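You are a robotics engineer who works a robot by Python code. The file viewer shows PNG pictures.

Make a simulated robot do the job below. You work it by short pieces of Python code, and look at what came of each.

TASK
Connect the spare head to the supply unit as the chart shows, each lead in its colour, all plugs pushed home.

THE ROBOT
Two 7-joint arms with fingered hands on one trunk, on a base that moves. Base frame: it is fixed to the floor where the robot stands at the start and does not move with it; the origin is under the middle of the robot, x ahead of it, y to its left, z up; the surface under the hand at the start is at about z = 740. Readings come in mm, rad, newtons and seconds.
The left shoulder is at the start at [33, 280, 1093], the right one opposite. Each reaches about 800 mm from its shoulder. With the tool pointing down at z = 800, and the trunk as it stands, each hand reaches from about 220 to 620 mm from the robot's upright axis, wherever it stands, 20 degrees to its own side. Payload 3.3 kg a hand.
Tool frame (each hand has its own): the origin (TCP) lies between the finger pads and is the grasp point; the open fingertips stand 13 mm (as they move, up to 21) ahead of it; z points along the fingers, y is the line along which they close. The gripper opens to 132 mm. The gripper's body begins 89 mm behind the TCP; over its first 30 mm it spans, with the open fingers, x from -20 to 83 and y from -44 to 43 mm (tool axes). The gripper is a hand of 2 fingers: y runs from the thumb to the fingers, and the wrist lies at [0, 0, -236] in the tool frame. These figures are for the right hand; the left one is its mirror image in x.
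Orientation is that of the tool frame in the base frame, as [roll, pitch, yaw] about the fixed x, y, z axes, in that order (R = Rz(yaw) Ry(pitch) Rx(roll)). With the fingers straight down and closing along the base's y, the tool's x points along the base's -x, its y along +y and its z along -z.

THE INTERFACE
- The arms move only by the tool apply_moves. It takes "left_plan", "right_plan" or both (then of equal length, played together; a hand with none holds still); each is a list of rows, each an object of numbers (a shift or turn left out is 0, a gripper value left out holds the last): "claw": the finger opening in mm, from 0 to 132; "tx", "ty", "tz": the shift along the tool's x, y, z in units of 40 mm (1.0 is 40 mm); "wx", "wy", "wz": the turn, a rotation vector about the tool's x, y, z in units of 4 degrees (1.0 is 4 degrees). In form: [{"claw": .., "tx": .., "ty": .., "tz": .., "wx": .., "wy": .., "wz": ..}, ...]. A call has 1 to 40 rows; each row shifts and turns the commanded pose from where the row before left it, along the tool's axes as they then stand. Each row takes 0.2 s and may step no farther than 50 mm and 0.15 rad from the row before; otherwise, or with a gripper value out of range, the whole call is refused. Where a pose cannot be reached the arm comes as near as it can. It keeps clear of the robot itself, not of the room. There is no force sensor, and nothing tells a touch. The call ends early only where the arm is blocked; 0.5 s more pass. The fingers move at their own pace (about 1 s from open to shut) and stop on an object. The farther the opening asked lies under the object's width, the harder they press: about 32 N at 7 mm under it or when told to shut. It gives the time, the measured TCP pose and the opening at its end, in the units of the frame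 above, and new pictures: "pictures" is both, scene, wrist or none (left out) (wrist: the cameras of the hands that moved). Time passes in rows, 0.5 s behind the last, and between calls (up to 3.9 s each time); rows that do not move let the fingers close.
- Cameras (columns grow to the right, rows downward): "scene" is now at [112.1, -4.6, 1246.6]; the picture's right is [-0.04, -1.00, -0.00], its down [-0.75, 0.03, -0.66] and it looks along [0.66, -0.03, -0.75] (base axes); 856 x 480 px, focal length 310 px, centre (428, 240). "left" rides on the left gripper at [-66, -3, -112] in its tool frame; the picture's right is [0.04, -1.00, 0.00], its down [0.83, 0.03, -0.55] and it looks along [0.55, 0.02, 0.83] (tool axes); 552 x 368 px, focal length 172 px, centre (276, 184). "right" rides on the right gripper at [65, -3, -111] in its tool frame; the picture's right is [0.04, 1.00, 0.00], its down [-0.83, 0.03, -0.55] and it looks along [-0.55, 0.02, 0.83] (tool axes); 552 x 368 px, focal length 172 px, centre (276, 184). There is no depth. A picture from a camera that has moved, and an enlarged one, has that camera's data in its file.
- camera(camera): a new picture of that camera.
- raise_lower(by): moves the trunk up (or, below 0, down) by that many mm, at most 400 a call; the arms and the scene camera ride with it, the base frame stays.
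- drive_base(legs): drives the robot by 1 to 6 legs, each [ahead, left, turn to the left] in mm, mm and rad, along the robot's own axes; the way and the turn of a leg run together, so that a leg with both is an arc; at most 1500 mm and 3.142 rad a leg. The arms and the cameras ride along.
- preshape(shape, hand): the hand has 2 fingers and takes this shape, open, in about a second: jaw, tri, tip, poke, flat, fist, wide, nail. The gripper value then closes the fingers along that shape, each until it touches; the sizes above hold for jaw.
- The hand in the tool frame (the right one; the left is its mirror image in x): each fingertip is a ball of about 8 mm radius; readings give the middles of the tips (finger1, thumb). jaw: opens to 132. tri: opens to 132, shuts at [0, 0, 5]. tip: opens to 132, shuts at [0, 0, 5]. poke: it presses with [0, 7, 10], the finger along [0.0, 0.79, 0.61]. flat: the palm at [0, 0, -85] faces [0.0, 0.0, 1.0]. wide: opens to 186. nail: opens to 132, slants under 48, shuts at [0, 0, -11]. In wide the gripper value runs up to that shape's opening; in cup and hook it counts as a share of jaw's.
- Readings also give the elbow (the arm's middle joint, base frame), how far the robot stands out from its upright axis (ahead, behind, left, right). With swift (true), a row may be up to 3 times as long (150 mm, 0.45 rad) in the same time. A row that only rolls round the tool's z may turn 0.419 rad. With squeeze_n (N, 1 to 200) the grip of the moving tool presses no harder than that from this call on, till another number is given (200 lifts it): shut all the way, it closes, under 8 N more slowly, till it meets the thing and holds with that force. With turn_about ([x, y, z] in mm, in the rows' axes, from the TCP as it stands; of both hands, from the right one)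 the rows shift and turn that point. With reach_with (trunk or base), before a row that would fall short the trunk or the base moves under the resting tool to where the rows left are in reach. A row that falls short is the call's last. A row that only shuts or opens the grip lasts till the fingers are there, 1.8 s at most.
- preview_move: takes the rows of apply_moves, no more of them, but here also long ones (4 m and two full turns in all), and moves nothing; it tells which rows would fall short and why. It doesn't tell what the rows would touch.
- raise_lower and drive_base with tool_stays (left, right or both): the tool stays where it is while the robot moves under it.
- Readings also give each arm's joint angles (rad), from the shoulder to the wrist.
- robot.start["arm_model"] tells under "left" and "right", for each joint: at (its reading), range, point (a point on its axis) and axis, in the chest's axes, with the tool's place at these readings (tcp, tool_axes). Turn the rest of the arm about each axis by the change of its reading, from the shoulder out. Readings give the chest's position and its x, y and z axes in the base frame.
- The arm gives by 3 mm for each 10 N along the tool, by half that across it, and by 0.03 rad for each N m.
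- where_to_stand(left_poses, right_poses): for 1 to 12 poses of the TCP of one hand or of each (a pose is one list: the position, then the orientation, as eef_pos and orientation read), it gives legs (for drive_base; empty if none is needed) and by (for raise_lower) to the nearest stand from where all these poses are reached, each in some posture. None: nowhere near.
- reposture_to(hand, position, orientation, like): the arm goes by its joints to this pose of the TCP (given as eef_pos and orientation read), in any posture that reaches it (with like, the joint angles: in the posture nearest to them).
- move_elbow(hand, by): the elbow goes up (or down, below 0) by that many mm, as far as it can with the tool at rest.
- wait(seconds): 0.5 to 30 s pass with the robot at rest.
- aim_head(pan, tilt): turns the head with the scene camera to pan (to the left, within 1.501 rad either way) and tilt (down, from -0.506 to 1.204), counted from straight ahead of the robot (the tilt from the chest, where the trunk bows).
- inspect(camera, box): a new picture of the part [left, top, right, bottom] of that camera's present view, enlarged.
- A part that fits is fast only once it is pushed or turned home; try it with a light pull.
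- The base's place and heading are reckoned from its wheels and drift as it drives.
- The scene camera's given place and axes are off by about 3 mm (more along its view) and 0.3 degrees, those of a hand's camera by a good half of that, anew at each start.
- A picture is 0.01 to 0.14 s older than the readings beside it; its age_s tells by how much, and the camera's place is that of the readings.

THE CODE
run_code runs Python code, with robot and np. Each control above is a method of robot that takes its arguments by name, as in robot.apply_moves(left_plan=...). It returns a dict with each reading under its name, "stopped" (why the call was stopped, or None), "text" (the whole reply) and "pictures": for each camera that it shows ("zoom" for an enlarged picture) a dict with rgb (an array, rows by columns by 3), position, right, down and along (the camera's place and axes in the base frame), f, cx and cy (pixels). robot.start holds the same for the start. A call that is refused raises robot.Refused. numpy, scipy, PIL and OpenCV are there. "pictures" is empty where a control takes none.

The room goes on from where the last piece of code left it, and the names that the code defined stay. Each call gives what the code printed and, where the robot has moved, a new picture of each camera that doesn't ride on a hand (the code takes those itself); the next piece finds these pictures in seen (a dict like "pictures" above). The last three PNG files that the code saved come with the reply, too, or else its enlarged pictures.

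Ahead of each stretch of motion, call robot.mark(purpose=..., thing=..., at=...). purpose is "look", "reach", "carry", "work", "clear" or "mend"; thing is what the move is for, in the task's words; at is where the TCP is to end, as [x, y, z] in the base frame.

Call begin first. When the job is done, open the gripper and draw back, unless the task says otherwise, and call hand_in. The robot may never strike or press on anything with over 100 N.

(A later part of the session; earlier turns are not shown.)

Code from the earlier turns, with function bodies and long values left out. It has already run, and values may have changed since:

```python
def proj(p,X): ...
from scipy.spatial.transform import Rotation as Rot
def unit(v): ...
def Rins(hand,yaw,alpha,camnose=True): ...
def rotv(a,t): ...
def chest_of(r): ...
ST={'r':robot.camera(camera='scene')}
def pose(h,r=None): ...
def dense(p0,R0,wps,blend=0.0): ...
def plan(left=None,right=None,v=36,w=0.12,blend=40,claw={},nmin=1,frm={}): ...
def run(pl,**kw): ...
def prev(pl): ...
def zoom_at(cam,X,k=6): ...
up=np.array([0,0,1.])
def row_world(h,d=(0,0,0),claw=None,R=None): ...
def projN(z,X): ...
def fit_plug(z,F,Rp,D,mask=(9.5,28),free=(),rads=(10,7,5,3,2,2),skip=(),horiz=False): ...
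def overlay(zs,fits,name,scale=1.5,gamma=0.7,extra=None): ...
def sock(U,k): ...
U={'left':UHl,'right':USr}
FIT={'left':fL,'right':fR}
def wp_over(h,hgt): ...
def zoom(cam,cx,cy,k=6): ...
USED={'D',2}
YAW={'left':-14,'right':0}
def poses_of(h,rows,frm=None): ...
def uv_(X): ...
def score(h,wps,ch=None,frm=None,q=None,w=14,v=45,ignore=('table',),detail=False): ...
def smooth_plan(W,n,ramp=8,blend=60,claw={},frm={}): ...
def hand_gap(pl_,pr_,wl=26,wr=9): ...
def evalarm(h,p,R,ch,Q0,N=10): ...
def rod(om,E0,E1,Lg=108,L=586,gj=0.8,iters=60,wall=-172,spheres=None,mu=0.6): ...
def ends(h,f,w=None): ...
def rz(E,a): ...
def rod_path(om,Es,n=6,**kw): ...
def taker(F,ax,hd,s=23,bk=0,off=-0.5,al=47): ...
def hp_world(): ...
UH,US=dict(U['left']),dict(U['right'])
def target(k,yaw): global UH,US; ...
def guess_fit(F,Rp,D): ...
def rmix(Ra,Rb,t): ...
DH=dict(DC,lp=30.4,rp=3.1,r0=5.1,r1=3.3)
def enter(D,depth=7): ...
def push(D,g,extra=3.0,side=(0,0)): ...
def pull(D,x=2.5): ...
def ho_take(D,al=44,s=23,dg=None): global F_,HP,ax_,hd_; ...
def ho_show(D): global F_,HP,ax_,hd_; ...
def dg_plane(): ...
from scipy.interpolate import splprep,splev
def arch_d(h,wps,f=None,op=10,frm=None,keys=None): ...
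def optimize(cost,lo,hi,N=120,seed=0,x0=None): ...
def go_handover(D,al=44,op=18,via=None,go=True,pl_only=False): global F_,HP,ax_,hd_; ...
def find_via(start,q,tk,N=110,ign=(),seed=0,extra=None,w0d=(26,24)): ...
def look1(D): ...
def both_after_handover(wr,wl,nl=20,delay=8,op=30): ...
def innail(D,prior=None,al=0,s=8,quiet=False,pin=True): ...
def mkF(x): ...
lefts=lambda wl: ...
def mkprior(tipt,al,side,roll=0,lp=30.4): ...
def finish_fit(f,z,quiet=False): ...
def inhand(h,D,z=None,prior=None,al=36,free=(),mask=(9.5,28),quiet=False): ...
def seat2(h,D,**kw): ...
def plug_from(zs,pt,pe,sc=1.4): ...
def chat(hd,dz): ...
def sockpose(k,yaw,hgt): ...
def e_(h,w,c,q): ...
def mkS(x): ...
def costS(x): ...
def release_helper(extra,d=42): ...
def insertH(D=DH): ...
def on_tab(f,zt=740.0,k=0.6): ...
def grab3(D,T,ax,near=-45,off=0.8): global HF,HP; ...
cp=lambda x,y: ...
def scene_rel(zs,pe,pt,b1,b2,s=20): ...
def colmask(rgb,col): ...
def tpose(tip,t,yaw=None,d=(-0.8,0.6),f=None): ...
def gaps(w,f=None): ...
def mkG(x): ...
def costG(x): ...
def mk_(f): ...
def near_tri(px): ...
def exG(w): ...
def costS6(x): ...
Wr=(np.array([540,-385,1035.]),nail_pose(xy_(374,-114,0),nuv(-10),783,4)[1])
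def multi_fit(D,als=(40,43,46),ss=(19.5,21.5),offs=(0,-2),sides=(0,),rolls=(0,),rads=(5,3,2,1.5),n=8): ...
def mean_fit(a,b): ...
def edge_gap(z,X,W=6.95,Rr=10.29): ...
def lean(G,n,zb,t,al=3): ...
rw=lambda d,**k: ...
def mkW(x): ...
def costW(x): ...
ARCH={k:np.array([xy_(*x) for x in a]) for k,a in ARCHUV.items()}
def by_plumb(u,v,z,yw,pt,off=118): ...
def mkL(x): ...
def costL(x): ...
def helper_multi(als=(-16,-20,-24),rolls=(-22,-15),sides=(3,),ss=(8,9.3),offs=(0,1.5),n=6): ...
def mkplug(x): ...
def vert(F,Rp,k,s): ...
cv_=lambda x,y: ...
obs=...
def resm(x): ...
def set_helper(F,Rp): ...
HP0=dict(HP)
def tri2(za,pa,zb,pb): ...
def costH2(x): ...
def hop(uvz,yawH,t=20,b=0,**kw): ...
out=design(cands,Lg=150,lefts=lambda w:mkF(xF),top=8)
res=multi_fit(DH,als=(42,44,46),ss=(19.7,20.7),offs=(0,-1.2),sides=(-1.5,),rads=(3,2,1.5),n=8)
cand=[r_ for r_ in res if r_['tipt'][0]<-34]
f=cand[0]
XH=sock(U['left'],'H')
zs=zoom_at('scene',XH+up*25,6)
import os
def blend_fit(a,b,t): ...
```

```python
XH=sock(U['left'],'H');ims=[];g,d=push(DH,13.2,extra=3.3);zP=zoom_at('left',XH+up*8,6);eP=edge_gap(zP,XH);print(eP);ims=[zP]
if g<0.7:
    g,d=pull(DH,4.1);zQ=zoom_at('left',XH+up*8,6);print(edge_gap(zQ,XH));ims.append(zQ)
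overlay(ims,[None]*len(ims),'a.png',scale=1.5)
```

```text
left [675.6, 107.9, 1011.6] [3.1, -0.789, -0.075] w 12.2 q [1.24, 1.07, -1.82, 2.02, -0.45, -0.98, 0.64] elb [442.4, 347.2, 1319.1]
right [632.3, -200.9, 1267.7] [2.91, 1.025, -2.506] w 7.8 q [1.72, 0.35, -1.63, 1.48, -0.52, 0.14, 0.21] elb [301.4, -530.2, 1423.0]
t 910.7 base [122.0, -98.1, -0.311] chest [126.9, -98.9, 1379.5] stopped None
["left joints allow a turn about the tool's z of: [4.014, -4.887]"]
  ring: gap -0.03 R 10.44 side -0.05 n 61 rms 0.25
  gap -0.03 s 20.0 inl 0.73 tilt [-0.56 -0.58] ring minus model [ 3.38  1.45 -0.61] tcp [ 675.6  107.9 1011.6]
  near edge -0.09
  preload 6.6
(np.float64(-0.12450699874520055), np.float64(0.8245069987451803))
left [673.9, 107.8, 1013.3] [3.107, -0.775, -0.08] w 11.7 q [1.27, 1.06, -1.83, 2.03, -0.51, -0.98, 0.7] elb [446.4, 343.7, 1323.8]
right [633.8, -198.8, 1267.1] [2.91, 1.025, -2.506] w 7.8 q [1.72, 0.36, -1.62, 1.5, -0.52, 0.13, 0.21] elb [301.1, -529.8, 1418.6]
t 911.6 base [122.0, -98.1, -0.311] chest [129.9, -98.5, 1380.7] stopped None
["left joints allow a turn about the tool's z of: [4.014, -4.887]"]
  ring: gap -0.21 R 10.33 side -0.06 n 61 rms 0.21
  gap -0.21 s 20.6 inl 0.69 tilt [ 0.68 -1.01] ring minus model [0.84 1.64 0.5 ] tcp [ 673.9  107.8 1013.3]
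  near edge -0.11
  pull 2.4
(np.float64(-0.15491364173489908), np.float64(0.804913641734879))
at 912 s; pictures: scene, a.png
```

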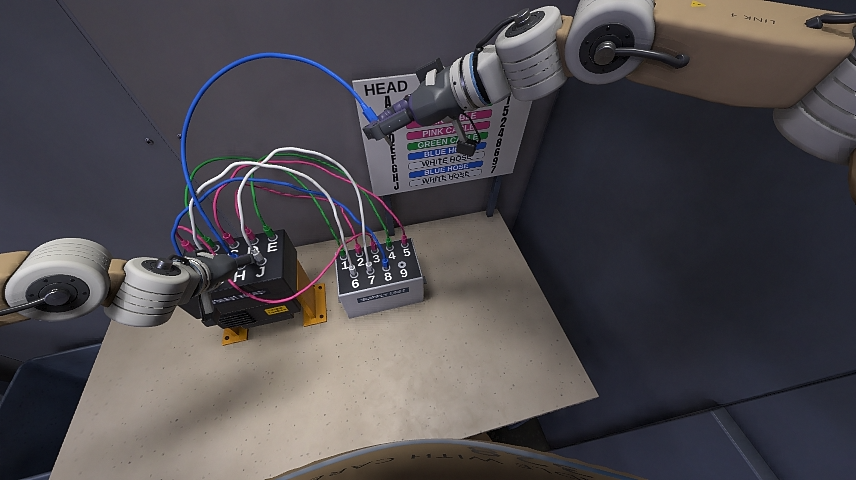

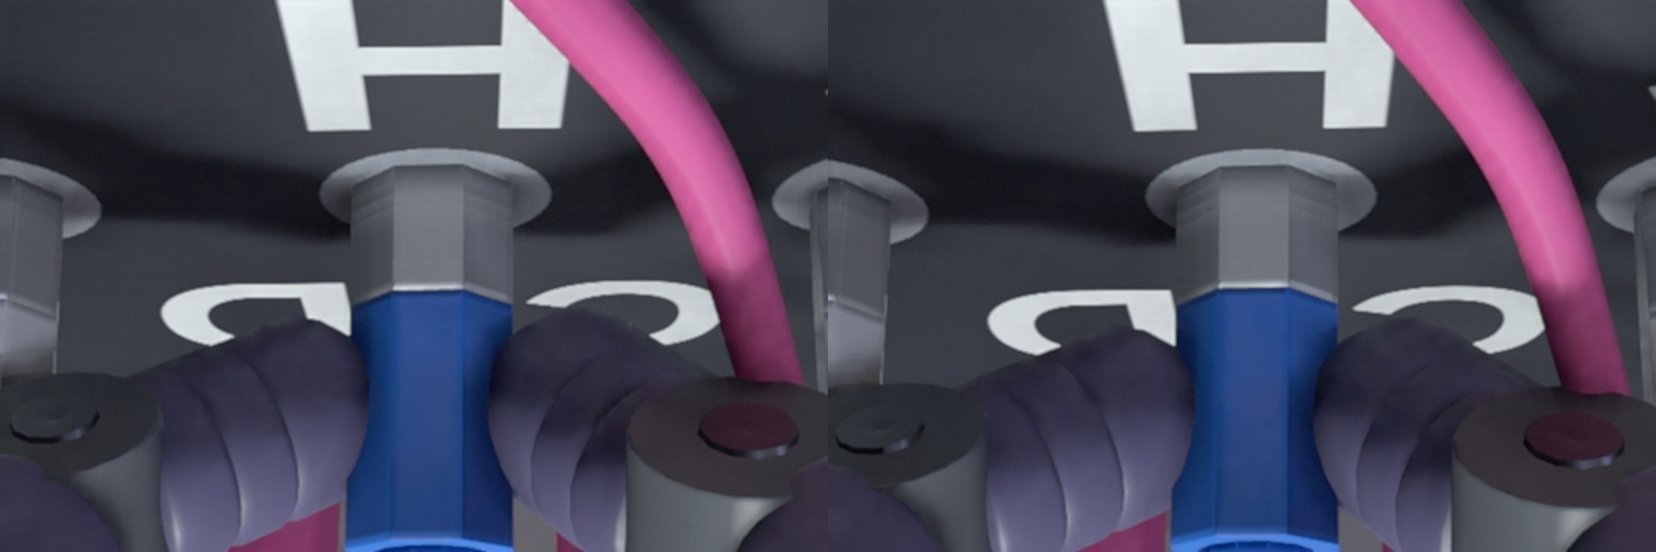

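```python
USED.add('H');p,R=pose('right');z=zoom('right',276,170,3);zr=zoom('right',276,190,4.0)
res_=[]
for rads in ((3,2,1.5),(5,3,2,2)):
    for dal in (0,-4,4):
        Rr=rotv(R[:,1],np.radians(dal));F0=p+R@HP0['Ft'];piv=F0+R@HP0['axt']*8.5
        f=fit_plug(z,piv+Rr@(F0-piv),Rr@R@HP0['Rt'],DH,mask=(2,21),rads=rads);res_.append(f);g_=set_helper(f['F'],f['R']);print('   inl %.2f rms %.2f'%(f['inl'],f['rms']))
fb_=max(res_,key=lambda f:f['inl']-0.3*f['rms'])
overlay([z,zr],[fb_,None],'a.png',scale=1.6,gamma=0.7,extra=[None,[vert(p+R@HP0['Ft'],R@HP0['Rt'],k,s) for k,s,_ in obs]]);print(ST['r']['right_fingertips'])
```

```text
F_t [ 8.95 -0.7  -9.48] al -14.5 side 3.9 s 8.2 off 3.7 roll 16
   inl 0.51 rms 0.31
F_t [ 8.66 -0.71 -8.89] al -11.9 side 4.1 s 8.0 off 3.9 roll 17
   inl 0.61 rms 0.31
F_t [ 7.06 -0.68 -7.39] al -16.7 side 3.4 s 5.7 off 5.5 roll 15
   inl 0.44 rms 0.34
F_t [ 5.14 -0.84 -4.27] al -10.4 side 3.5 s 3.8 off 7.6 roll 17
   inl 0.57 rms 0.39
F_t [  9.23  -0.73 -10.09] al -12.8 side 4.1 s 8.7 off 2.9 roll 17
   inl 0.60 rms 0.30
F_t [ 5.91 -0.69 -5.06] al -12.5 side 3.5 s 4.4 off 7.1 roll 16
   inl 0.49 rms 0.36
[[0.0, 11.3, -12.4], [0.0, -12.5, -10.5]]
at 912 s; pictures: a.png
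```

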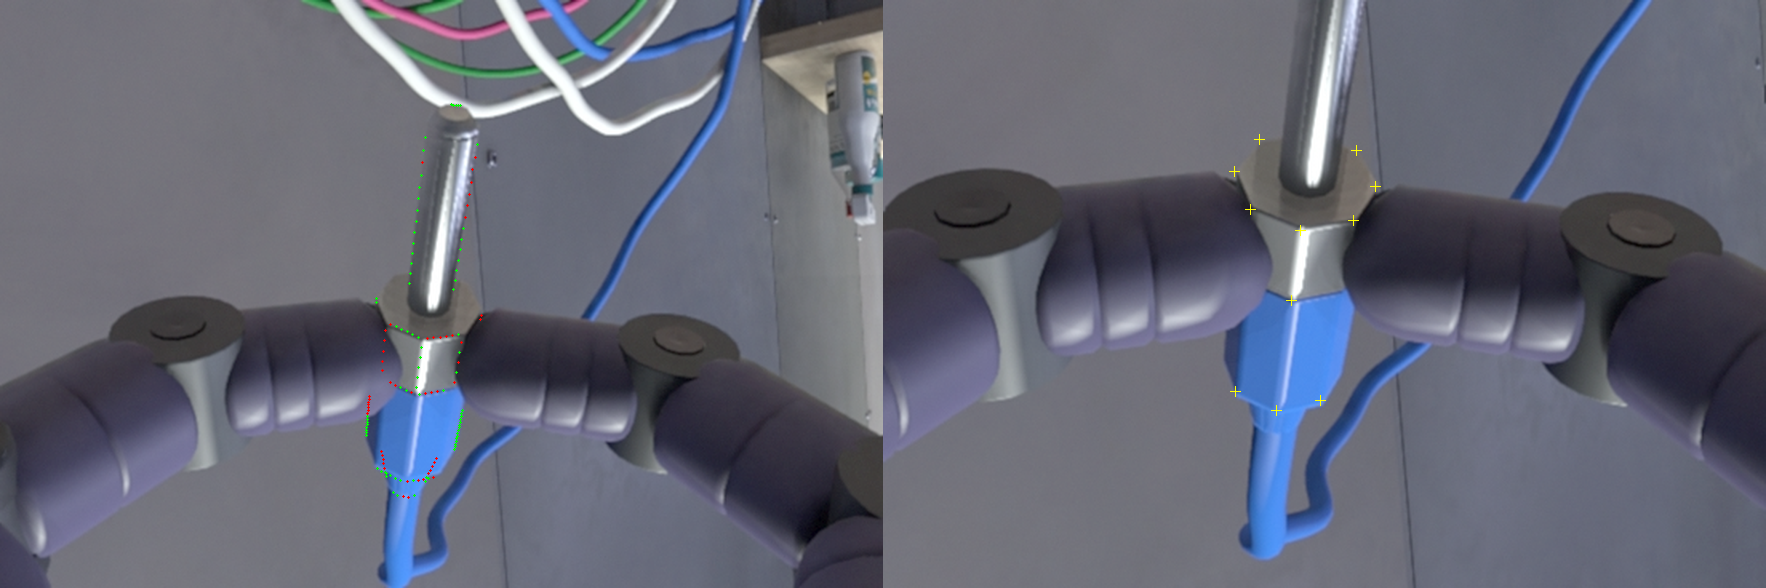

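```python
Fm=(res_[1]['F']+res_[4]['F'])/2;vd=unit(Fm-z['position']);HPF=set_helper(Fm+vd*1.0,rmix(res_[4]['R'],R@HP0['Rt'],0.35));HP=HPF
innail_auto=globals().get('innail_auto',innail)
def innail(D,prior=None,**kw):
    p,R=pose('right');f=dict(HPF);f['z']=zoom('right',276,170,3);f['F']=p+R@f['Ft'];f['R']=R@f['Rt'];f['ax']=f['R'][:,2];f['uv']=projN(f['z'],np.array([vert(f['F'],f['R'],k,s) for k in range(8) for s in (0,11.2,32.6)]));f['ok']=[True]*24;return f
hp_world0=globals().get('hp_world0',hp_world)
def hp_world():
    F,ax,hd=hp_world0();Rp=pose('right')[1]@HP['Rt'];want=rotv(ax,np.radians(18))@hd;c=[np.cos(k*np.pi/4)*Rp[:,0]+np.sin(k*np.pi/4)*Rp[:,1] for k in range(8)];n=max(c,key=lambda n:n@want)
    return F,ax,unit(n*0.75+unit(hd-ax*(hd@ax))*0.25)
F_,ax_,hd_=hp_world();print(uv_(F_),ax_,hd_,hp_world0()[2],np.degrees(np.arccos(hd_@hp_world0()[2])))
o=[o for o in out if o[1]==((125,85,1268),51,45,10)][0];om2,Pq,lam=rod(o[6],ends('left',FIT['left']),rz(ends('right',HP),o[8]),iters=400,Lg=150,L=586,mu=0.3)
t_,_=splprep(np.array(Pq).T,s=0,k=3);ARCH['H9']=np.array(splev(np.linspace(0.02,0.9,60),t_)).T
q=np.array(ST['r']['left_joint angles']);tk=[taker(F_,ax_,hd_,bk=85,s=55,al=44),taker(F_,ax_,hd_,bk=20,s=35,al=44),taker(F_,ax_,hd_,al=44)];print([round(hand_gap(w,pose('right'),26,8)[0],1) for w in tk])
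via=find_via(pose('left'),q,tk,ign=('plugG','plugH','plugJ'),extra=exG,N=130,seed=1)
print([uv_(w[0]).round() for w in via+tk],{k:round(arch_d('left',via[1:]+tk[:1],None,op=20,frm=via[0],keys=[k])) for k in ARCH})
```

```text
F_t [ 8.45 -0.72 -8.62] al -13.4 side 4.0 s 7.6 off 4.3 roll 18
[ 130.9    81.01 1264.15] [0.58 0.41 0.7 ] [ 0.8  -0.45 -0.4 ] [ 0.74 -0.67 -0.12] 20.685003025283574
[np.float64(43.6), np.float64(18.0), np.float64(4.0)]
[-86.6, 111.4, 1047.3, -43.9, 39.1, -12.9, 11.1, 107.0, 1150.5, -54.7, 42.8, -17.8] (np.float64(0.31), 37, 'head', array([ 1.92,  0.41, -1.57,  1.46, -1.06,  0.21,  1.41]), 573, 1.39, 13)
[array([-189.,   92., 1037.]), array([ -87.,  111., 1047.]), array([  11.,  107., 1150.]), array([  71.,  124., 1341.]), array([ 104.,   80., 1301.]), array([ 117.,   70., 1284.])] {'A3': 9, 'F8': 53, 'J7': 21, 'G6': 23, 'H9': 19}
at 912 s; pictures: none, as the robot has not moved
```

```python
HPF=set_helper(Fm-vd*1.2,HPF['R']);HP=HPF
def hp_world():
    F,ax,hd=hp_world0();hd=unit(hd-ax*(hd@ax));return F,ax,rotv(ax,np.radians(13))@hd
F_,ax_,hd_=hp_world();Rp=pose('right')[1]@HP['Rt'];print(hd_,'roll on flats %.0f'%((np.degrees(np.arctan2(hd_@Rp[:,1],hd_@Rp[:,0]))+22.5)%45-22.5))
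tk=[taker(F_,ax_,hd_,bk=85,s=55,al=44),taker(F_,ax_,hd_,bk=20,s=35,al=44),taker(F_,ax_,hd_,al=44)];print([round(hand_gap(w,pose('right'),26,8)[0],1) for w in tk],round(hand_gap(tk[2],pose('right'),9,8)[0],1))
def exG(w):
    a=arch_d('left',w[1:-2],None,op=20,frm=w[0],keys=['F8','J7','G6','H9']);b=arch_d('left',w[1:3],None,op=20,frm=w[0],keys=['A3']);return 1.5*min(a,20)+min(b,12)
via=find_via(pose('left'),q,tk,ign=('plugG','plugH','plugJ'),extra=exG,N=130,seed=2)
print([uv_(w[0]).round() for w in via+tk],{k:round(arch_d('left',via[1:]+tk[:1],None,op=20,frm=via[0],keys=[k])) for k in ARCH})
```

```text
F_t [  9.54  -0.73 -10.53] al -13.4 side 4.0 s 9.1 off 2.7 roll 18
[ 0.77 -0.55 -0.32] roll on flats -14
[np.float64(45.4), np.float64(16.1), np.float64(5.4)] 0.5
[-131.6, 115.9, 1047.8, -39.9, 51.7, -13.4, -16.2, 106.0, 1188.9, -54.3, 48.6, -30.0] (np.float64(0.31), 39, 'head', array([ 1.84,  0.49, -1.49,  1.51, -1.01,  0.18,  1.29]), 539, 1.07, 39)
[array([-189.,   92., 1037.]), array([-132.,  116., 1048.]), array([ -16.,  106., 1189.]), array([  64.,  124., 1334.]), array([ 104.,   81., 1299.]), array([ 119.,   71., 1284.])] {'A3': 9, 'F8': 53, 'J7': 23, 'G6': 23, 'H9': 22}
at 912 s; pictures: none, as the robot has not moved
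```

```python
F0_,ax0_,hd0_=hp_world0();hd0_=unit(hd0_-ax0_*(hd0_@ax0_))
for a in (-22,-18,-14,-10,-5,0,8,13,20,26):
    h_=rotv(ax0_,np.radians(a))@hd0_;w=taker(F0_,ax0_,h_,al=44,s=23);wp=taker(F0_,ax0_,h_,al=44,bk=20,s=35);e=evalarm('left',*w,chest_of(ST['r']),np.array([1.84,0.6,-1.49,1.55,-0.95,0.25,1.15]),N=6)
    print(a,'roll %.0f'%((np.degrees(np.arctan2(h_@Rp[:,1],h_@Rp[:,0]))+22.5)%45-22.5),[(round(g[0],1),tuple(int(i) for i in g[1])) for g in (hand_gap(w,pose('right'),24,8),hand_gap(w,pose('right'),9,8),hand_gap(wp,pose('right'),24,8))],e[1] and round(e[1],2))
```

```text
-22 roll -4 [(np.float64(5.2), (8, 9)), (np.float64(2.1), (8, 9)), (np.float64(10.1), (8, 12))] 0.94
-18 roll 0 [(np.float64(5.9), (8, 9)), (np.float64(2.6), (8, 9)), (np.float64(10.2), (8, 12))] 0.93
-14 roll 4 [(np.float64(6.6), (8, 9)), (np.float64(3.1), (8, 9)), (np.float64(10.5), (8, 12))] 0.92
-10 roll 8 [(np.float64(7.4), (8, 9)), (np.float64(3.2), (8, 0)), (np.float64(11.0), (8, 12))] 0.87
-5 roll 13 [(np.float64(7.4), (8, 0)), (np.float64(2.6), (8, 0)), (np.float64(11.8), (8, 12))] 0.83
0 roll 18 [(np.float64(6.7), (8, 0)), (np.float64(2.0), (8, 0)), (np.float64(12.8), (8, 10))] 0.79
8 roll -19 [(np.float64(5.4), (8, 0)), (np.float64(1.0), (8, 0)), (np.float64(14.5), (8, 10))] 0.73
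13 roll -14 [(np.float64(4.7), (8, 0)), (np.float64(0.5), (8, 0)), (np.float64(15.6), (8, 10))] 0.69
20 roll -7 [(np.float64(3.6), (8, 0)), (np.float64(-0.4), (8, 0)), (np.float64(15.5), (0, 9))] 0.65
26 roll -1 [(np.float64(2.6), (8, 1)), (np.float64(-1.0), (8, 0)), (np.float64(14.8), (0, 9))] 0.61
at 912 s; pictures: none, as the robot has not moved
```

```python
def hp_world():
    F,ax,hd=hp_world0();hd=unit(hd-ax*(hd@ax));return F,ax,rotv(ax,np.radians(-14))@hd
F_,ax_,hd_=hp_world();tk=[taker(F_,ax_,hd_,bk=85,s=55,al=44),taker(F_,ax_,hd_,bk=20,s=35,al=44),taker(F_,ax_,hd_,al=44)]
via=find_via(pose('left'),q,tk,ign=('plugG','plugH','plugJ'),extra=exG,N=130,seed=2)
ad={k:round(arch_d('left',via[1:]+tk[:1],None,op=20,frm=via[0],keys=[k])) for k in ARCH};a2=arch_d('left',tk[1:],None,op=26,frm=tk[0],keys=['H9'])
print([uv_(w[0]).round() for w in via+tk],ad,a2,hd_)
if min(ad.values())>5 and a2>0: go_handover(DH,via=via,op=19)
```

```text
[-163.6, 103.0, 1047.8, -34.4, 52.1, -14.1, -52.9, 109.1, 1166.7, -60.0, 48.6, -30.0] (np.float64(0.34), 40, 'head', array([ 1.66,  0.66, -1.48,  1.54, -0.67,  0.35,  0.81]), 485, 1.18, 39)
[array([-189.,   92., 1037.]), array([-164.,  103., 1048.]), array([ -53.,  109., 1167.]), array([  39.,  109., 1305.]), array([  97.,   77., 1291.]), array([ 118.,   70., 1283.])] {'A3': 9, 'F8': 53, 'J7': 24, 'G6': 23, 'H9': 21} 46.615315700798966 [ 0.57 -0.82  0.  ]
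{'left_plan': 17} every row is in reach
left fingertips at the last pose, as now bent (base frame): [[626.0, -183.0, 1302.0], [640.0, -173.0, 1286.0]]
left margin 0.35 {'head': (10.3, 0, 0), 'plugH': (0.3, 0, 0), 'plugG': (-3.5, 0, 2), 'plugF': (32.4, 0, 3), 'plugC': (42.4, 0, 0), 'plugJ': (-3.9, 0, 10), 'plugD': (42.4, 0, 8)} end q [1.67, 0.73, -1.47, 1.6, -0.69, 0.37, 0.83] elb [ 507.  258. 1406.]
[282, 283, 290, 296, 286, 257, 226, 196, 168, 143, 118, 94, 70, 49, 25, 11, 11, 7]
{'left_plan': 15} every row is in reach
left fingertips at the last pose, as now bent (base frame): [[631.0, -205.0, 1294.0], [644.0, -194.0, 1278.0]]
left [632.1, -176.2, 1296.4] [2.168, -0.534, -0.327] w 25.0 q [1.66, 0.73, -1.44, 1.6, -0.71, 0.38, 0.81] elb [498.9, 259.7, 1407.9]
right [632.7, -201.3, 1268.5] [2.91, 1.025, -2.506] w 7.8 q [1.71, 0.36, -1.63, 1.5, -0.52, 0.13, 0.21] elb [300.5, -529.3, 1421.4]
t 915.8 base [122.0, -98.1, -0.311] chest [128.1, -100.3, 1382.8] stopped None
["left joints allow a turn about the tool's z of: [4.189, -2.443]"]
dG [ 1.27  0.66 -0.26] (np.float64(106.28225391789088), 6, 4)
at 916 s; pictures: scene, a.png
```

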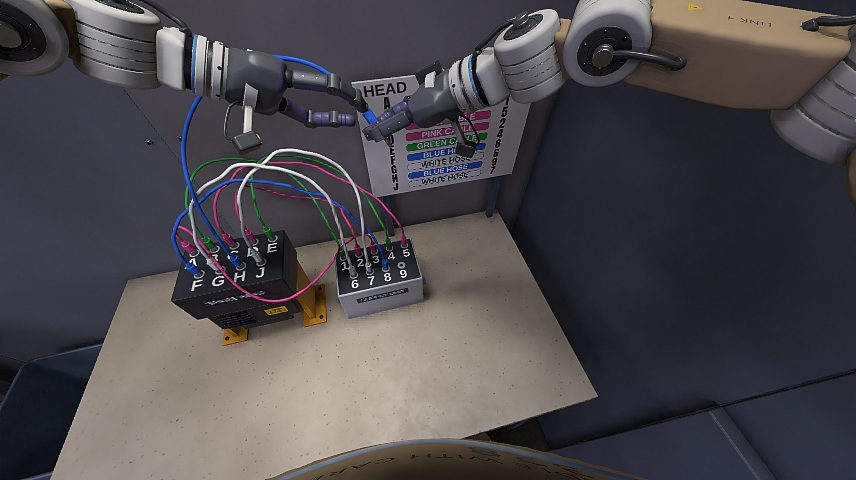

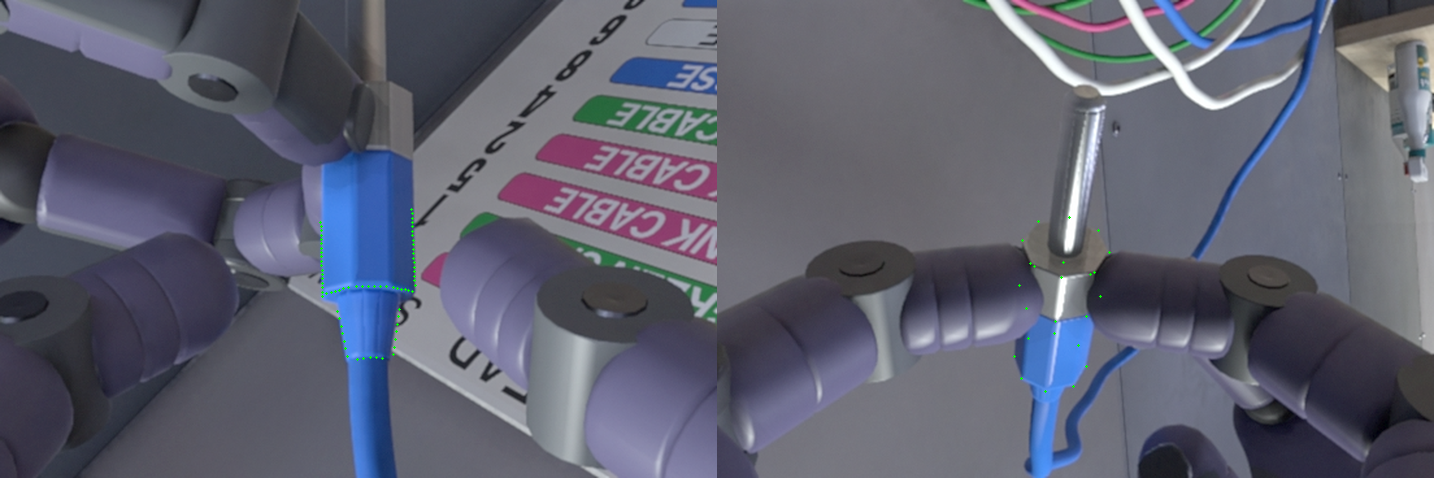

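```python
print(dg_plane(),ST['r']['left_fingertips']);ho_take(DH,dg=dg_plane(),s=22.8);print(ST['r']['left_fingertips'])
```

```text
[ 1.19  0.83 -0.22] [[0.5, 21.0, 4.6], [-0.1, -21.8, 5.4]]
left [638.0, -195.5, 1283.4] [2.166, -0.534, -0.318] w 25.0 q [1.63, 0.67, -1.44, 1.56, -0.68, 0.34, 0.8] elb [506.2, 240.2, 1403.4]
right [632.9, -201.2, 1268.4] [2.912, 1.025, -2.505] w 7.8 q [1.71, 0.36, -1.63, 1.49, -0.52, 0.13, 0.21] elb [300.5, -529.3, 1421.4]
t 917.2 base [122.0, -98.1, -0.311] chest [128.2, -100.1, 1382.8] stopped None
["left joints allow a turn about the tool's z of: [4.363, -2.443]"]
ball minus plug: s 23.8 ahead -1.3 side 2.0
[[0.5, 21.0, 4.6], [-0.1, -21.8, 5.4]]
at 917 s; pictures: scene, a.png
```

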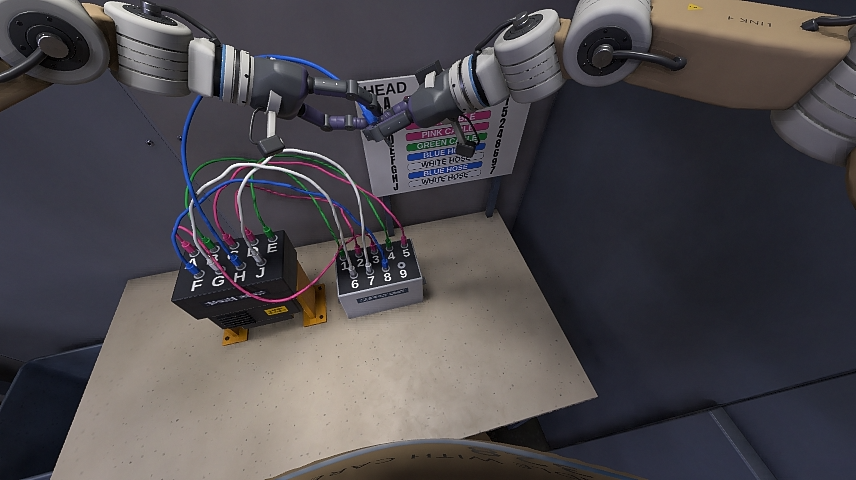

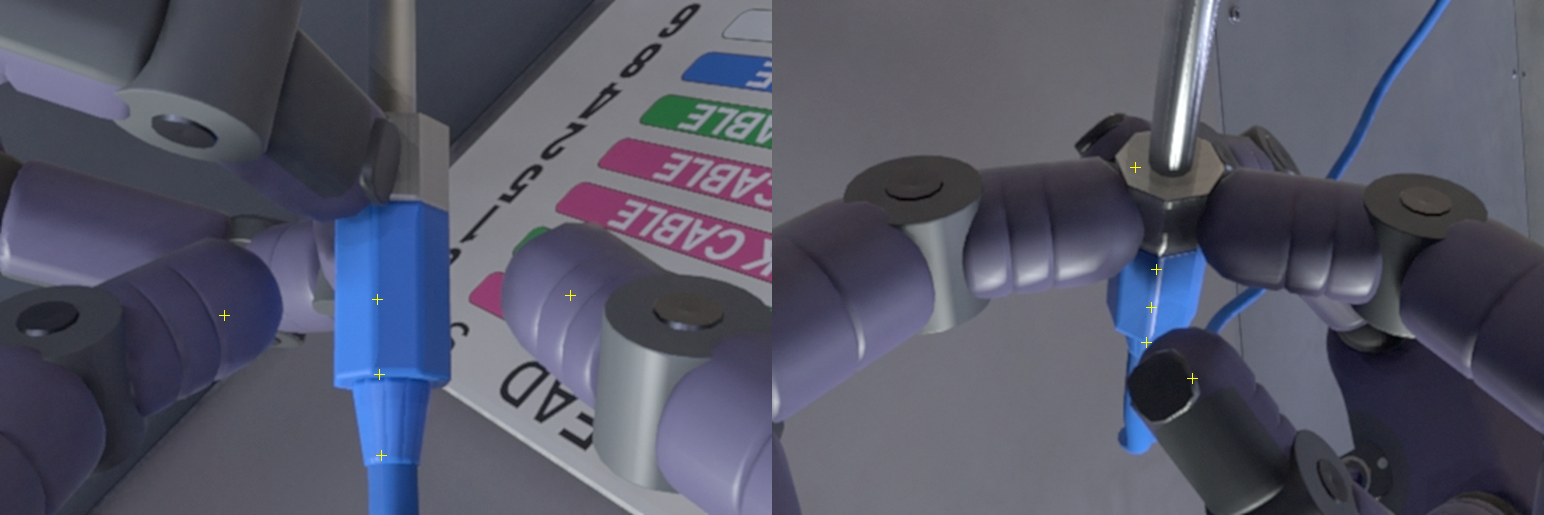

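```python
run({'left_plan':[row_world('left',hd_*0.7-ax_*0.6),{'claw':0},{}]});ho_show(DH)
Fho=F_+dg_plane()
```

```text
left [639.4, -197.2, 1283.6] [2.166, -0.534, -0.318] w 8.6 q [1.63, 0.67, -1.44, 1.55, -0.68, 0.34, 0.8] elb [506.5, 239.5, 1399.1]
right [632.6, -200.9, 1269.0] [2.91, 1.024, -2.505] w 8.1 q [1.71, 0.36, -1.63, 1.49, -0.52, 0.13, 0.21] elb [300.5, -529.3, 1421.4]
t 918.7 base [122.0, -98.1, -0.311] chest [128.2, -100.2, 1382.8] stopped None
["left joints allow a turn about the tool's z of: [4.363, -2.443]"]
ball minus plug: s 23.7 ahead 1.3 side 2.5
at 919 s; pictures: scene, a.png
```

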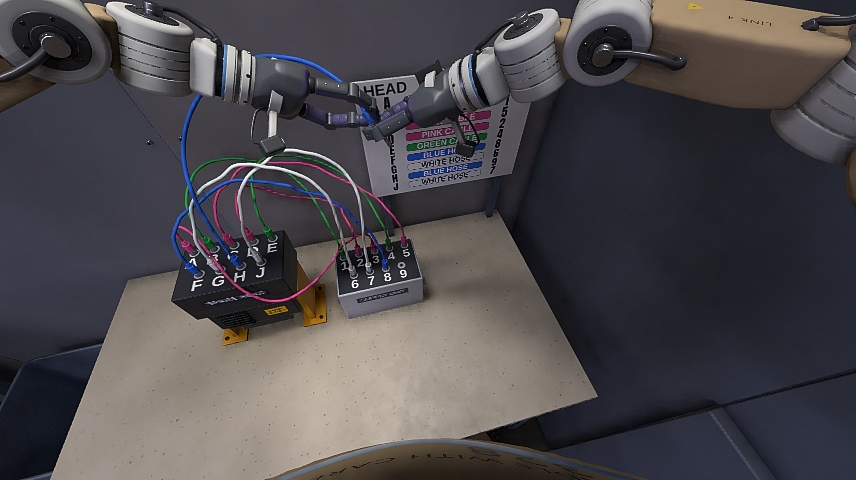

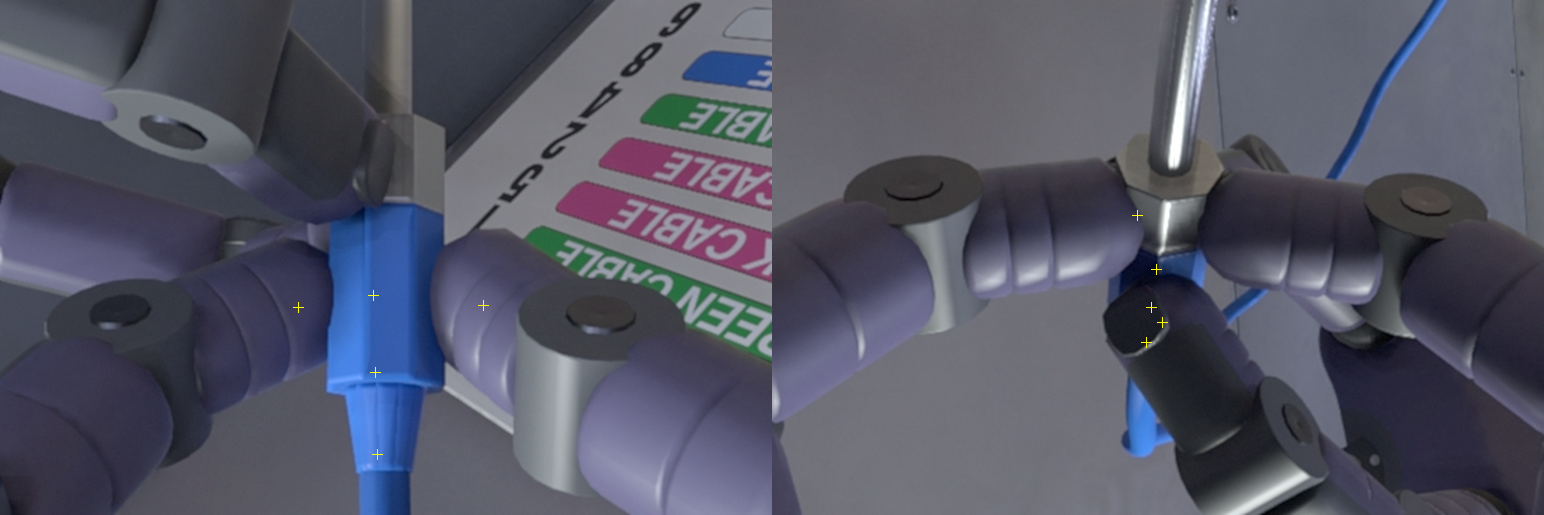

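```python
target(9,-14);FIT['left']=guess_fit(Fho,pose('right')[1]@HP['Rt'],DH);print(FIT['left']['al'],FIT['left']['tipt'])
H9=ARCH.pop('H9');ch=chest_of(ST['r']);X9=sock(U['left'],9);print(X9)
for yaw in (-4,-8,-12,-16,-22):
    YAW['left']=yaw
    for hg in (10,-35):
        w=wp_over('left',hg);e=evalarm('left',*w,ch,np.array([1.0,0.2,-1.7,0.8,-0.3,-1,0.5]),N=14);print(yaw,hg,gaps(w),e[1] and np.round(e[1],2),e[2] and round(e[2]),e[3],np.round(e[4],2) if e[4] is not None else None)
p,R=pose('right');ax=R@HP['axt'];v=unit(-ax+0.5*R[:,2]);v=unit(v-R[:,1]*(v@R[:,1])*0.7);pre=[(p+v*42,R)]
for dv,dyaw in (((-90,-150,-50),-10),((-110,-170,-70),-20),((-70,-170,-60),-20),((-120,-140,-40),-10)):
    end=(p+np.array(dv),rotv(up,np.radians(dyaw))@R);print(dv,dyaw,score('right',pre+[end],w=30),[int(hand_gap(pose('left'),b,10,30)[0]) for b in poses_of('right',plan(right=pre+[end],v=38,w=0.125,blend=40)['right_plan'])])
```

```text
43.80593965209374 [-39.34   1.1   41.2 ]
[ 642.7  -220.79  869.8 ]
-4 10 {'supply': 6.3, 'plug8': 14.7, 'A3': (61.3, 2), 'F8': (10.1, 2), 'J7': (42.1, 2)} 0.29 51 plug8 [ 0.87 -0.11 -1.5   0.94 -0.15 -1.22  0.22]
-4 -35 {'supply': -38.7, 'plug8': -0.2, 'A3': (69.8, 2), 'F8': (10.6, 2), 'J7': (42.7, 3)} 0.15 22 plug8 [ 0.88 -0.25 -1.68  0.61 -0.23 -1.    0.44]
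-8 10 {'supply': 6.3, 'plug8': 14.8, 'A3': (59.5, 2), 'F8': (8.4, 2), 'J7': (40.9, 3)} 0.34 49 plug8 [ 0.87 -0.06 -1.51  1.01 -0.16 -1.19  0.2 ]
-8 -35 {'supply': -38.7, 'plug8': -1.9, 'A3': (67.8, 2), 'F8': (9.1, 2), 'J7': (39.6, 5)} 0.17 20 plug8 [ 0.97 -0.23 -1.87  0.67 -0.44 -0.91  0.74]
-12 10 {'supply': 6.3, 'plug8': 15.0, 'A3': (57.7, 2), 'F8': (6.8, 2), 'J7': (38.0, 3)} 0.39 48 plug8 [ 0.83 -0.01 -1.48  1.08 -0.04 -1.16  0.02]
-12 -35 {'supply': -38.7, 'plug8': -3.4, 'A3': (65.9, 2), 'F8': (7.7, 2), 'J7': (35.8, 5)} 0.27 17 plug8 [ 0.92 -0.13 -1.76  0.8  -0.27 -0.96  0.47]
-16 10 {'supply': 6.3, 'plug8': 15.2, 'A3': (56.0, 2), 'F8': (5.5, 2), 'J7': (34.8, 5)} 0.44 46 plug8 [ 0.82  0.04 -1.47  1.13 -0.04 -1.12 -0.04]
-16 -35 {'supply': -38.7, 'plug8': -4.7, 'A3': (64.0, 2), 'F8': (6.6, 2), 'J7': (32.0, 5)} 0.25 15 plug8 [ 1.05 -0.15 -2.01  0.84 -0.43 -0.84  0.8 ]
-22 10 {'supply': 6.3, 'plug8': 13.9, 'A3': (50.3, 5), 'F8': (3.9, 2), 'J7': (29.1, 5)} 0.5 44 plug8 [ 0.83  0.1  -1.48  1.19 -0.08 -1.04 -0.07]
-22 -35 {'supply': -38.7, 'plug8': -5.8, 'plug7': 22.9, 'A3': (61.2, 2), 'F8': (5.2, 3), 'J7': (26.5, 5)} 0.42 12 plug8 [ 0.78  0.02 -1.54  0.97  0.04 -0.89 -0.11]
(-90, -150, -50) -10 (np.float64(0.5355786598943804), np.float64(-60.11425790354167), 'rwall', array([ 1.62,  0.94, -1.68,  1.98, -0.45, -0.  ,  0.13])) [15, 40, 67, 95, 127, 151, 164]
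(-110, -170, -70) -20 (np.float64(0.36297254933627743), np.float64(-72.71139618170446), 'rwall', array([ 1.56,  1.03, -1.7 ,  2.15, -0.42, -0.26,  0.2 ])) [15, 39, 68, 95, 124, 153, 176, 189]
(-70, -170, -60) -20 (np.float64(0.5233182047329785), np.float64(-57.81045324888953), 'rwall', array([ 1.59,  0.92, -1.68,  1.99, -0.44, -0.19,  0.21])) [14, 36, 60, 80, 103, 128, 148, 159]
(-120, -140, -40) -10 (np.float64(0.38804468398980774), np.float64(-68.78962416695617), 'rwall', array([ 1.64,  1.  , -1.66,  2.13, -0.48, -0.06,  0.19])) [14, 34, 62, 86, 113, 141, 164, 176]
at 919 s; pictures: none, as the robot has not moved
```

```python
YAW['left']=-11;w4=wp_over('left',10);pR,RR_=pose('right')
def costS9(x):
    w=mkS(x);s=score('left',w+[wp_over('left',-35)],w=10,ignore=('table','supply','plug8'));a=arch_d('left',w[:2],FIT['left']);a2=arch_d('left',w[2:],FIT['left'],frm=w[1]);P=np.array([pose('left')[0]]+[q[0] for q in w]);L=np.linalg.norm(np.diff(P,axis=0),axis=1).sum()
    return 200*min(s[0],0.3)+1.5*min(a,20)+2*min(a2,6)+min(s[1],20)-0.08*L,round(s[0],2),round(s[1]),s[2],s[3].round(2),round(a),round(a2,1),round(L)
xS=optimize(costS9,[120,85,1040,-40,0,0, 138,75,900,-20,-8],[175,160,1150,-10,22,25, 160,125,960,-4,10],N=130);wl=mkS(xS)
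PLl=list(zip(*dense(*pose('left'),wl,0)))[::25]
def mkR(x): return pre+[(np.array(x[:3]),rotv(up,np.radians(x[4]))@rmix(RR_,Wr[1],x[3]))]
def costR(x):
    w=mkR(x);s=score('right',w,w=30);g=min(hand_gap(a,w[-1],10,30)[0] for a in PLl);L=np.linalg.norm(w[1][0]-w[0][0]);A=Rot.from_matrix(RR_.T@w[1][1]).magnitude()
    return 150*min(s[0],0.3)+1.5*min(s[1],45)+0.8*min(g,100)-0.06*L-12*A,round(s[0],2),round(s[1]),s[2],round(g),round(L),round(A,2)
xR=optimize(costR,[500,-400,1080,0.1,-35],[680,-280,1260,0.9,5],N=110);wr=mkR(xR)
pl,ok=both_after_handover(wr,wl,nl=22,delay=6)
print([uv_(a[0]+a[1]@FIT['left']['tipt']).round().astype(int).tolist() for a in poses_of('left',pl['left_plan'])[7::2]]);r2=prev(plan(left=wl+[wp_over('left',-38)],v=36))
```

```text
[122.1, 89.9, 1093.3, -40.0, 22.0, 0.2, 155.8, 75.0, 919.7, -20.0, -8.0] (np.float64(0.22), 33, 'plug7', array([ 0.98, -0.18, -1.88,  0.75, -0.41, -0.91,  0.7 ]), 37, np.float64(10.6), 361)
[612.9, -322.2, 1222.8, 0.3, -5.1] (np.float64(0.69), 53, 'rwall', 101, 117, 0.42)
[10, 10, 15, 38, 58, 77, 95, 104, 102, 101, 101, 105, 108, 113, 113, 117, 123, 130, 138, 145, 151, 155, 156, 155, 149, 146, 143, 143]
left margin 0.31 {'supply': (54.2, 27, 0), 'plug3': (59.9, 27, 0), 'plug4': (45.0, 27, 0), 'plug5': (47.6, 27, 8), 'plug8': (14.9, 27, 0), 'plug7': (43.8, 27, 1)} end q [1.06, -0.1, -1.76, 0.99, -0.59, -1.04, 0.78] elb [ 449.   35. 1238.]
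right margin 0.68 {'rwall': (47.9, 4, 23)} end q [1.89, 0.37, -1.88, 1.25, -0.75, 0.53, -0.14] elb [ 294. -529. 1463.]
{'left_plan': 28, 'right_plan': 28} every row is in reach
left fingertips at the last pose, as now bent (base frame): [[642.0, -229.0, 933.0], [646.0, -207.0, 934.0]]
right fingertips at the last pose, as now bent (base frame): [[600.0, -322.0, 1231.0], [620.0, -334.0, 1231.0]]
[[147, 98, 1235], [143, 96, 1207], [135, 94, 1162], [129, 91, 1116], [129, 88, 1071], [136, 84, 1027], [144, 80, 985], [150, 76, 943], [150, 70, 903], [144, 65, 885], [142, 63, 880]]
{'left_plan': 14} every row is in reach
left fingertips at the last pose, as now bent (base frame): [[643.0, -229.0, 885.0], [647.0, -206.0, 886.0]]
at 919 s; pictures: scene
```

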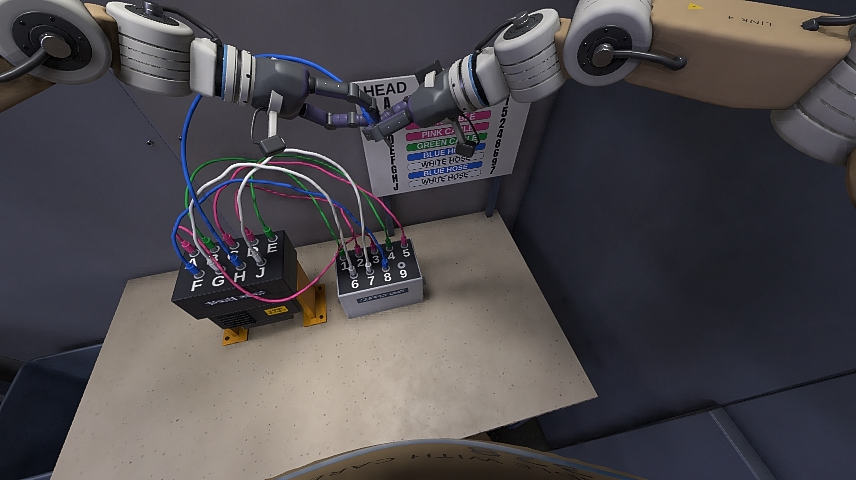

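```python
EH=(sock(UH,'H')+up*42.6,None)
E0h=ends('left',dict(Ft=np.zeros(3),axt=np.zeros(3),D=DH)) if False else None
# frame of the plug in H as it was left there
RH_=Rins('left',-6,45.6);yH=unit(RH_[:,1]*[1,1,0]);E0h=(sock(UH,'H')+up*42.6,np.column_stack([np.cross(yH,up),yH,up]))
E1r=rz(ends('right',HP),o[8]);om3,P3,_=rod(om2,E0h,E1r,iters=200,Lg=150,L=586,mu=0.3);El=ends('left',FIT['left']);Dm=El[1].T@E1r[1];a1=np.degrees(np.arctan2(Dm[1,0],Dm[0,0]))
def sim_path(wl):
    PLs=poses_of('left',smooth_plan({'left':wl},12,ramp=3,blend=60)['left_plan']);om=om3;prevE=(E0h,E1r);rows=[]
    for w in PLs:
        E=(E0h,rz(ends('left',FIT['left'],w),a1));om,P,lam=rod_path(om,[prevE,E],n=1,Lg=150,L=586,mu=0.3);prevE=E
        t_,_=splprep(np.array(P).T,s=0,k=3);Q=np.array(splev(np.linspace(0,1,80),t_)).T;res=[]
        for k in ('J7','G6'):
            Dd=np.linalg.norm(Q[:,None]-ARCH[k][None],axis=2);i,j=np.unravel_index(Dd[12:-8].argmin(),Dd[12:-8].shape);res.append((k,int(Dd[12+i,j]),(uv_(Q[12+i])-uv_(ARCH[k][j])).round().astype(int).tolist()))
        print(uv_(w[0]).round(),'apex',uv_(Q[Q[:,2].argmax()]).round(),res)
    return Q
Q=sim_path(wl);print()
wl2=mkS(np.array([135,150,1090,-36,18,-12,152,125,935,-18,-12]));Q=sim_path(wl2);print(costS9(np.array([135,150,1090,-36,18,-12,152,125,935,-18,-12])))
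```

```text
[ 118.   69. 1277.] apex [  26.  -13. 1334.] [('J7', 51, [-50, 0, 10]), ('G6', 6, [0, -7, 0])]
[ 116.   71. 1257.] apex [   7.  -19. 1325.] [('J7', 53, [-52, 1, 10]), ('G6', 4, [2, -4, 1])]
[ 112.   73. 1223.] apex [ -19.  -21. 1312.] [('J7', 54, [-54, 3, 11]), ('G6', 2, [-1, -1, 2])]
[ 107.   76. 1183.] apex [ -41.  -14. 1302.] [('J7', 56, [-55, 6, 11]), ('G6', 7, [3, 5, 4])]
[ 108.   79. 1143.] apex [ -56.    2. 1292.] [('J7', 55, [-54, 9, 12]), ('G6', 14, [0, 14, 6])]
[ 115.   81. 1103.] apex [ -56.   28. 1282.] [('J7', 53, [-50, 14, 13]), ('G6', 26, [12, 23, 0])]
[ 126.   82. 1064.] apex [ -44.   59. 1265.] [('J7', 50, [-45, 19, 13]), ('G6', 38, [27, 27, -6])]
[ 137.   83. 1025.] apex [ -32.   88. 1242.] [('J7', 46, [-38, 23, 12]), ('G6', 46, [39, 25, -5])]
[145.  81. 985.] apex [ -30.   92. 1217.] [('J7', 41, [-32, 24, 11]), ('G6', 52, [46, 26, -6])]
[146.  74. 954.] apex [ -29.   73. 1201.] [('J7', 35, [-27, 21, 10]), ('G6', 55, [46, 25, -15])]
[142.  68. 941.] apex [ -33.   51. 1196.] [('J7', 31, [-21, 19, 14]), ('G6', 42, [-1, 42, 5])]
[141.  66. 937.] apex [ -39.   44. 1193.] [('J7', 29, [-12, 23, 13]), ('G6', 36, [-2, 35, 11])]

[ 119.   72. 1278.] apex [  26.  -10. 1336.] [('J7', 51, [-50, 1, 10]), ('G6', 5, [0, -6, 0])]
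[ 118.   83. 1260.] apex [   6.   -4. 1330.] [('J7', 53, [-52, 3, 11]), ('G6', 2, [2, 0, 2])]
[ 116.  100. 1232.] apex [ -27.   15. 1325.] [('J7', 55, [-54, 8, 12]), ('G6', 11, [-1, 11, 5])]
[ 115.  121. 1197.] apex [ -46.   61. 1321.] [('J7', 58, [-55, 16, 12]), ('G6', 25, [13, 22, 1])]
[ 114.  140. 1161.] apex [ -62.  122. 1307.] [('J7', 60, [-52, 22, 21]), ('G6', 35, [27, 24, 4])]
[ 119.  148. 1116.] apex [ -57.  165. 1278.] [('J7', 60, [-49, 29, 21]), ('G6', 43, [31, 31, 3])]
[ 129.  146. 1070.] apex [ -50.  175. 1250.] [('J7', 56, [-43, 31, 20]), ('G6', 49, [36, 33, 2])]
[ 139.  140. 1024.] apex [ -41.  167. 1225.] [('J7', 51, [-36, 31, 20]), ('G6', 54, [43, 33, 2])]
[144. 119. 982.] apex [ -33.  131. 1210.] [('J7', 44, [-30, 26, 20]), ('G6', 56, [46, 32, -7])]
[143.  91. 955.] apex [ -31.   83. 1202.] [('J7', 37, [-28, 22, 10]), ('G6', 55, [50, 24, -7])]
[141.  72. 941.] apex [ -33.   53. 1196.] [('J7', 32, [-21, 20, 14]), ('G6', 43, [-2, 43, 5])]
[141.  66. 937.] apex [ -39.   44. 1193.] [('J7', 29, [-12, 23, 13]), ('G6', 36, [-2, 35, 11])]
(np.float64(71.97836142350675), np.float64(0.21), 33, 'plug7', array([ 0.99, -0.19, -1.89,  0.75, -0.42, -0.91,  0.72]), 75, np.float64(16.0), 412)
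at 919 s; pictures: none, as the robot has not moved
```

```python
if ok:
    robot.mark(purpose='carry',thing='blue hose plug to supply socket 9',at=w4[0].tolist());run(pl);d=look1(DH)
```

```text
left [642.0, -216.9, 937.3] [3.141, -0.809, -0.192] w 8.9 q [1.07, -0.08, -1.78, 1.02, -0.61, -1.04, 0.81] elb [446.6, 36.7, 1241.9]
right [612.8, -322.1, 1221.8] [-3.122, 0.689, -2.137] w 30.3 q [1.88, 0.38, -1.85, 1.26, -0.78, 0.5, -0.14] elb [290.4, -531.3, 1459.4]
t 926.0 base [122.0, -98.1, -0.311] chest [127.7, -102.1, 1383.1] stopped None
["left joints allow a turn about the tool's z of: [1.396, -2.967]", "right joints allow a turn about the tool's z of: [3.665, -3.316]"]
left tip_t [-39.32  -0.31  39.32] alpha 41.3 side -1.7 s 21.6 off -0.4 roll 1 inl 0.85 rms 0.34 
holes [9] o [718.5  -86.15 869.8 ] th -5.51 rms 0.000
   by holes [-0.88  4.49 11.91]
rings [(3, 33), (4, 61), (5, 61), (7, 61), (8, 60), (9, 61), (3, 27), (4, 61), (5, 61), (8, 58), (9, 61)] o [718.85 -86.71 870.05] th -6.08 Rfront 10.29 med 0.25
   by rings [ 0.1   4.31 11.66]
left tip minus hole [ 0.73  4.16 11.18] tilt deg [ 1.95 -2.09]
at 926 s; pictures: scene, a.png
```

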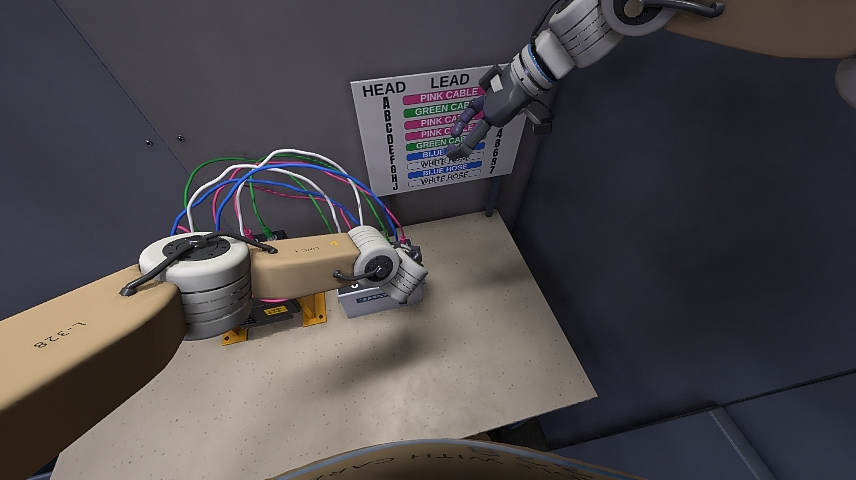

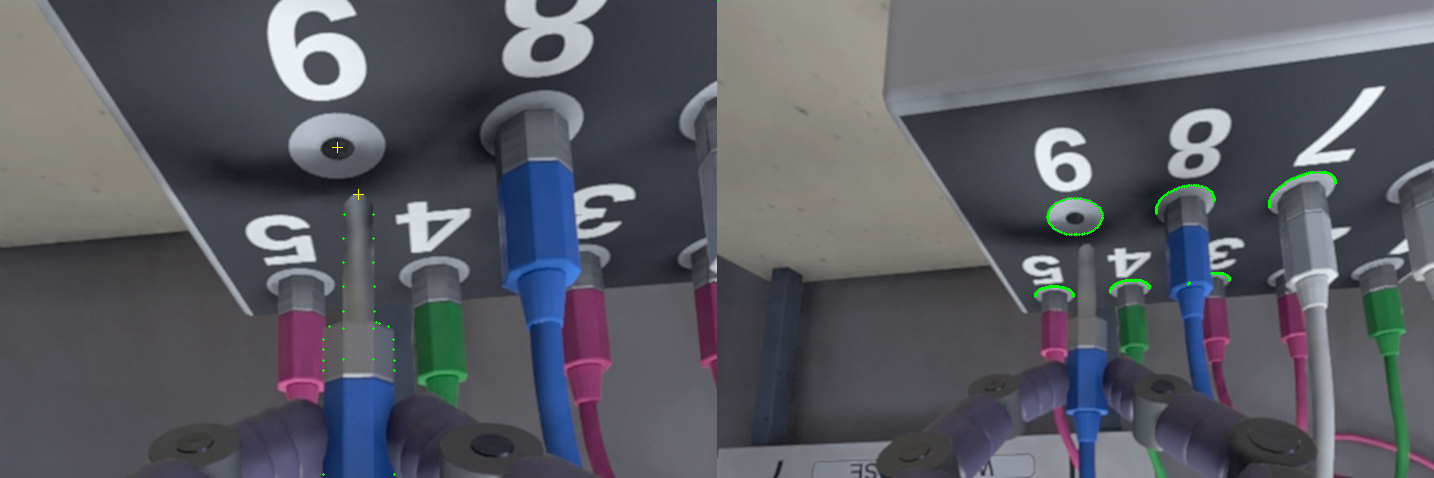

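```python
r=prev(plan(left=[wp_over('left',2.5),wp_over('left',-42)],v=8))
if 'short' not in r['text']:
    g,d=enter(DH,22);overlay([FIT['left']['zr']],[None],'a.png',scale=1.5);print('preload',pose('left')[0][2]-ST['zc'])
```

```text
{'left_plan': 9} every row is in reach
left fingertips at the last pose, as now bent (base frame): [[640.0, -232.0, 880.0], [644.0, -209.0, 880.0]]
left [638.9, -219.0, 906.8] [3.098, -0.85, -0.155] w 9.0 q [1.02, -0.13, -1.92, 0.9, -0.42, -0.99, 0.8] elb [434.6, 29.4, 1226.4]
right [612.5, -322.1, 1221.8] [-3.122, 0.689, -2.137] w 30.3 q [1.88, 0.37, -1.85, 1.26, -0.78, 0.51, -0.14] elb [290.4, -531.3, 1459.4]
t 928.2 base [122.0, -98.1, -0.311] chest [127.3, -102.4, 1382.9] stopped None
["left joints allow a turn about the tool's z of: [0.698, -2.443]"]
  ring: gap 11.54 R 10.16 side 0.18 n 61 rms 0.25
  gap 11.54 s 21.2 inl 0.85 tilt [ 0.51 -0.26] ring minus model [-0.77  0.22  0.09] tcp [ 638.9 -219.   906.8]
  near edge 11.61
preload 2.798688356162188
at 928 s; pictures: scene, a.png
```

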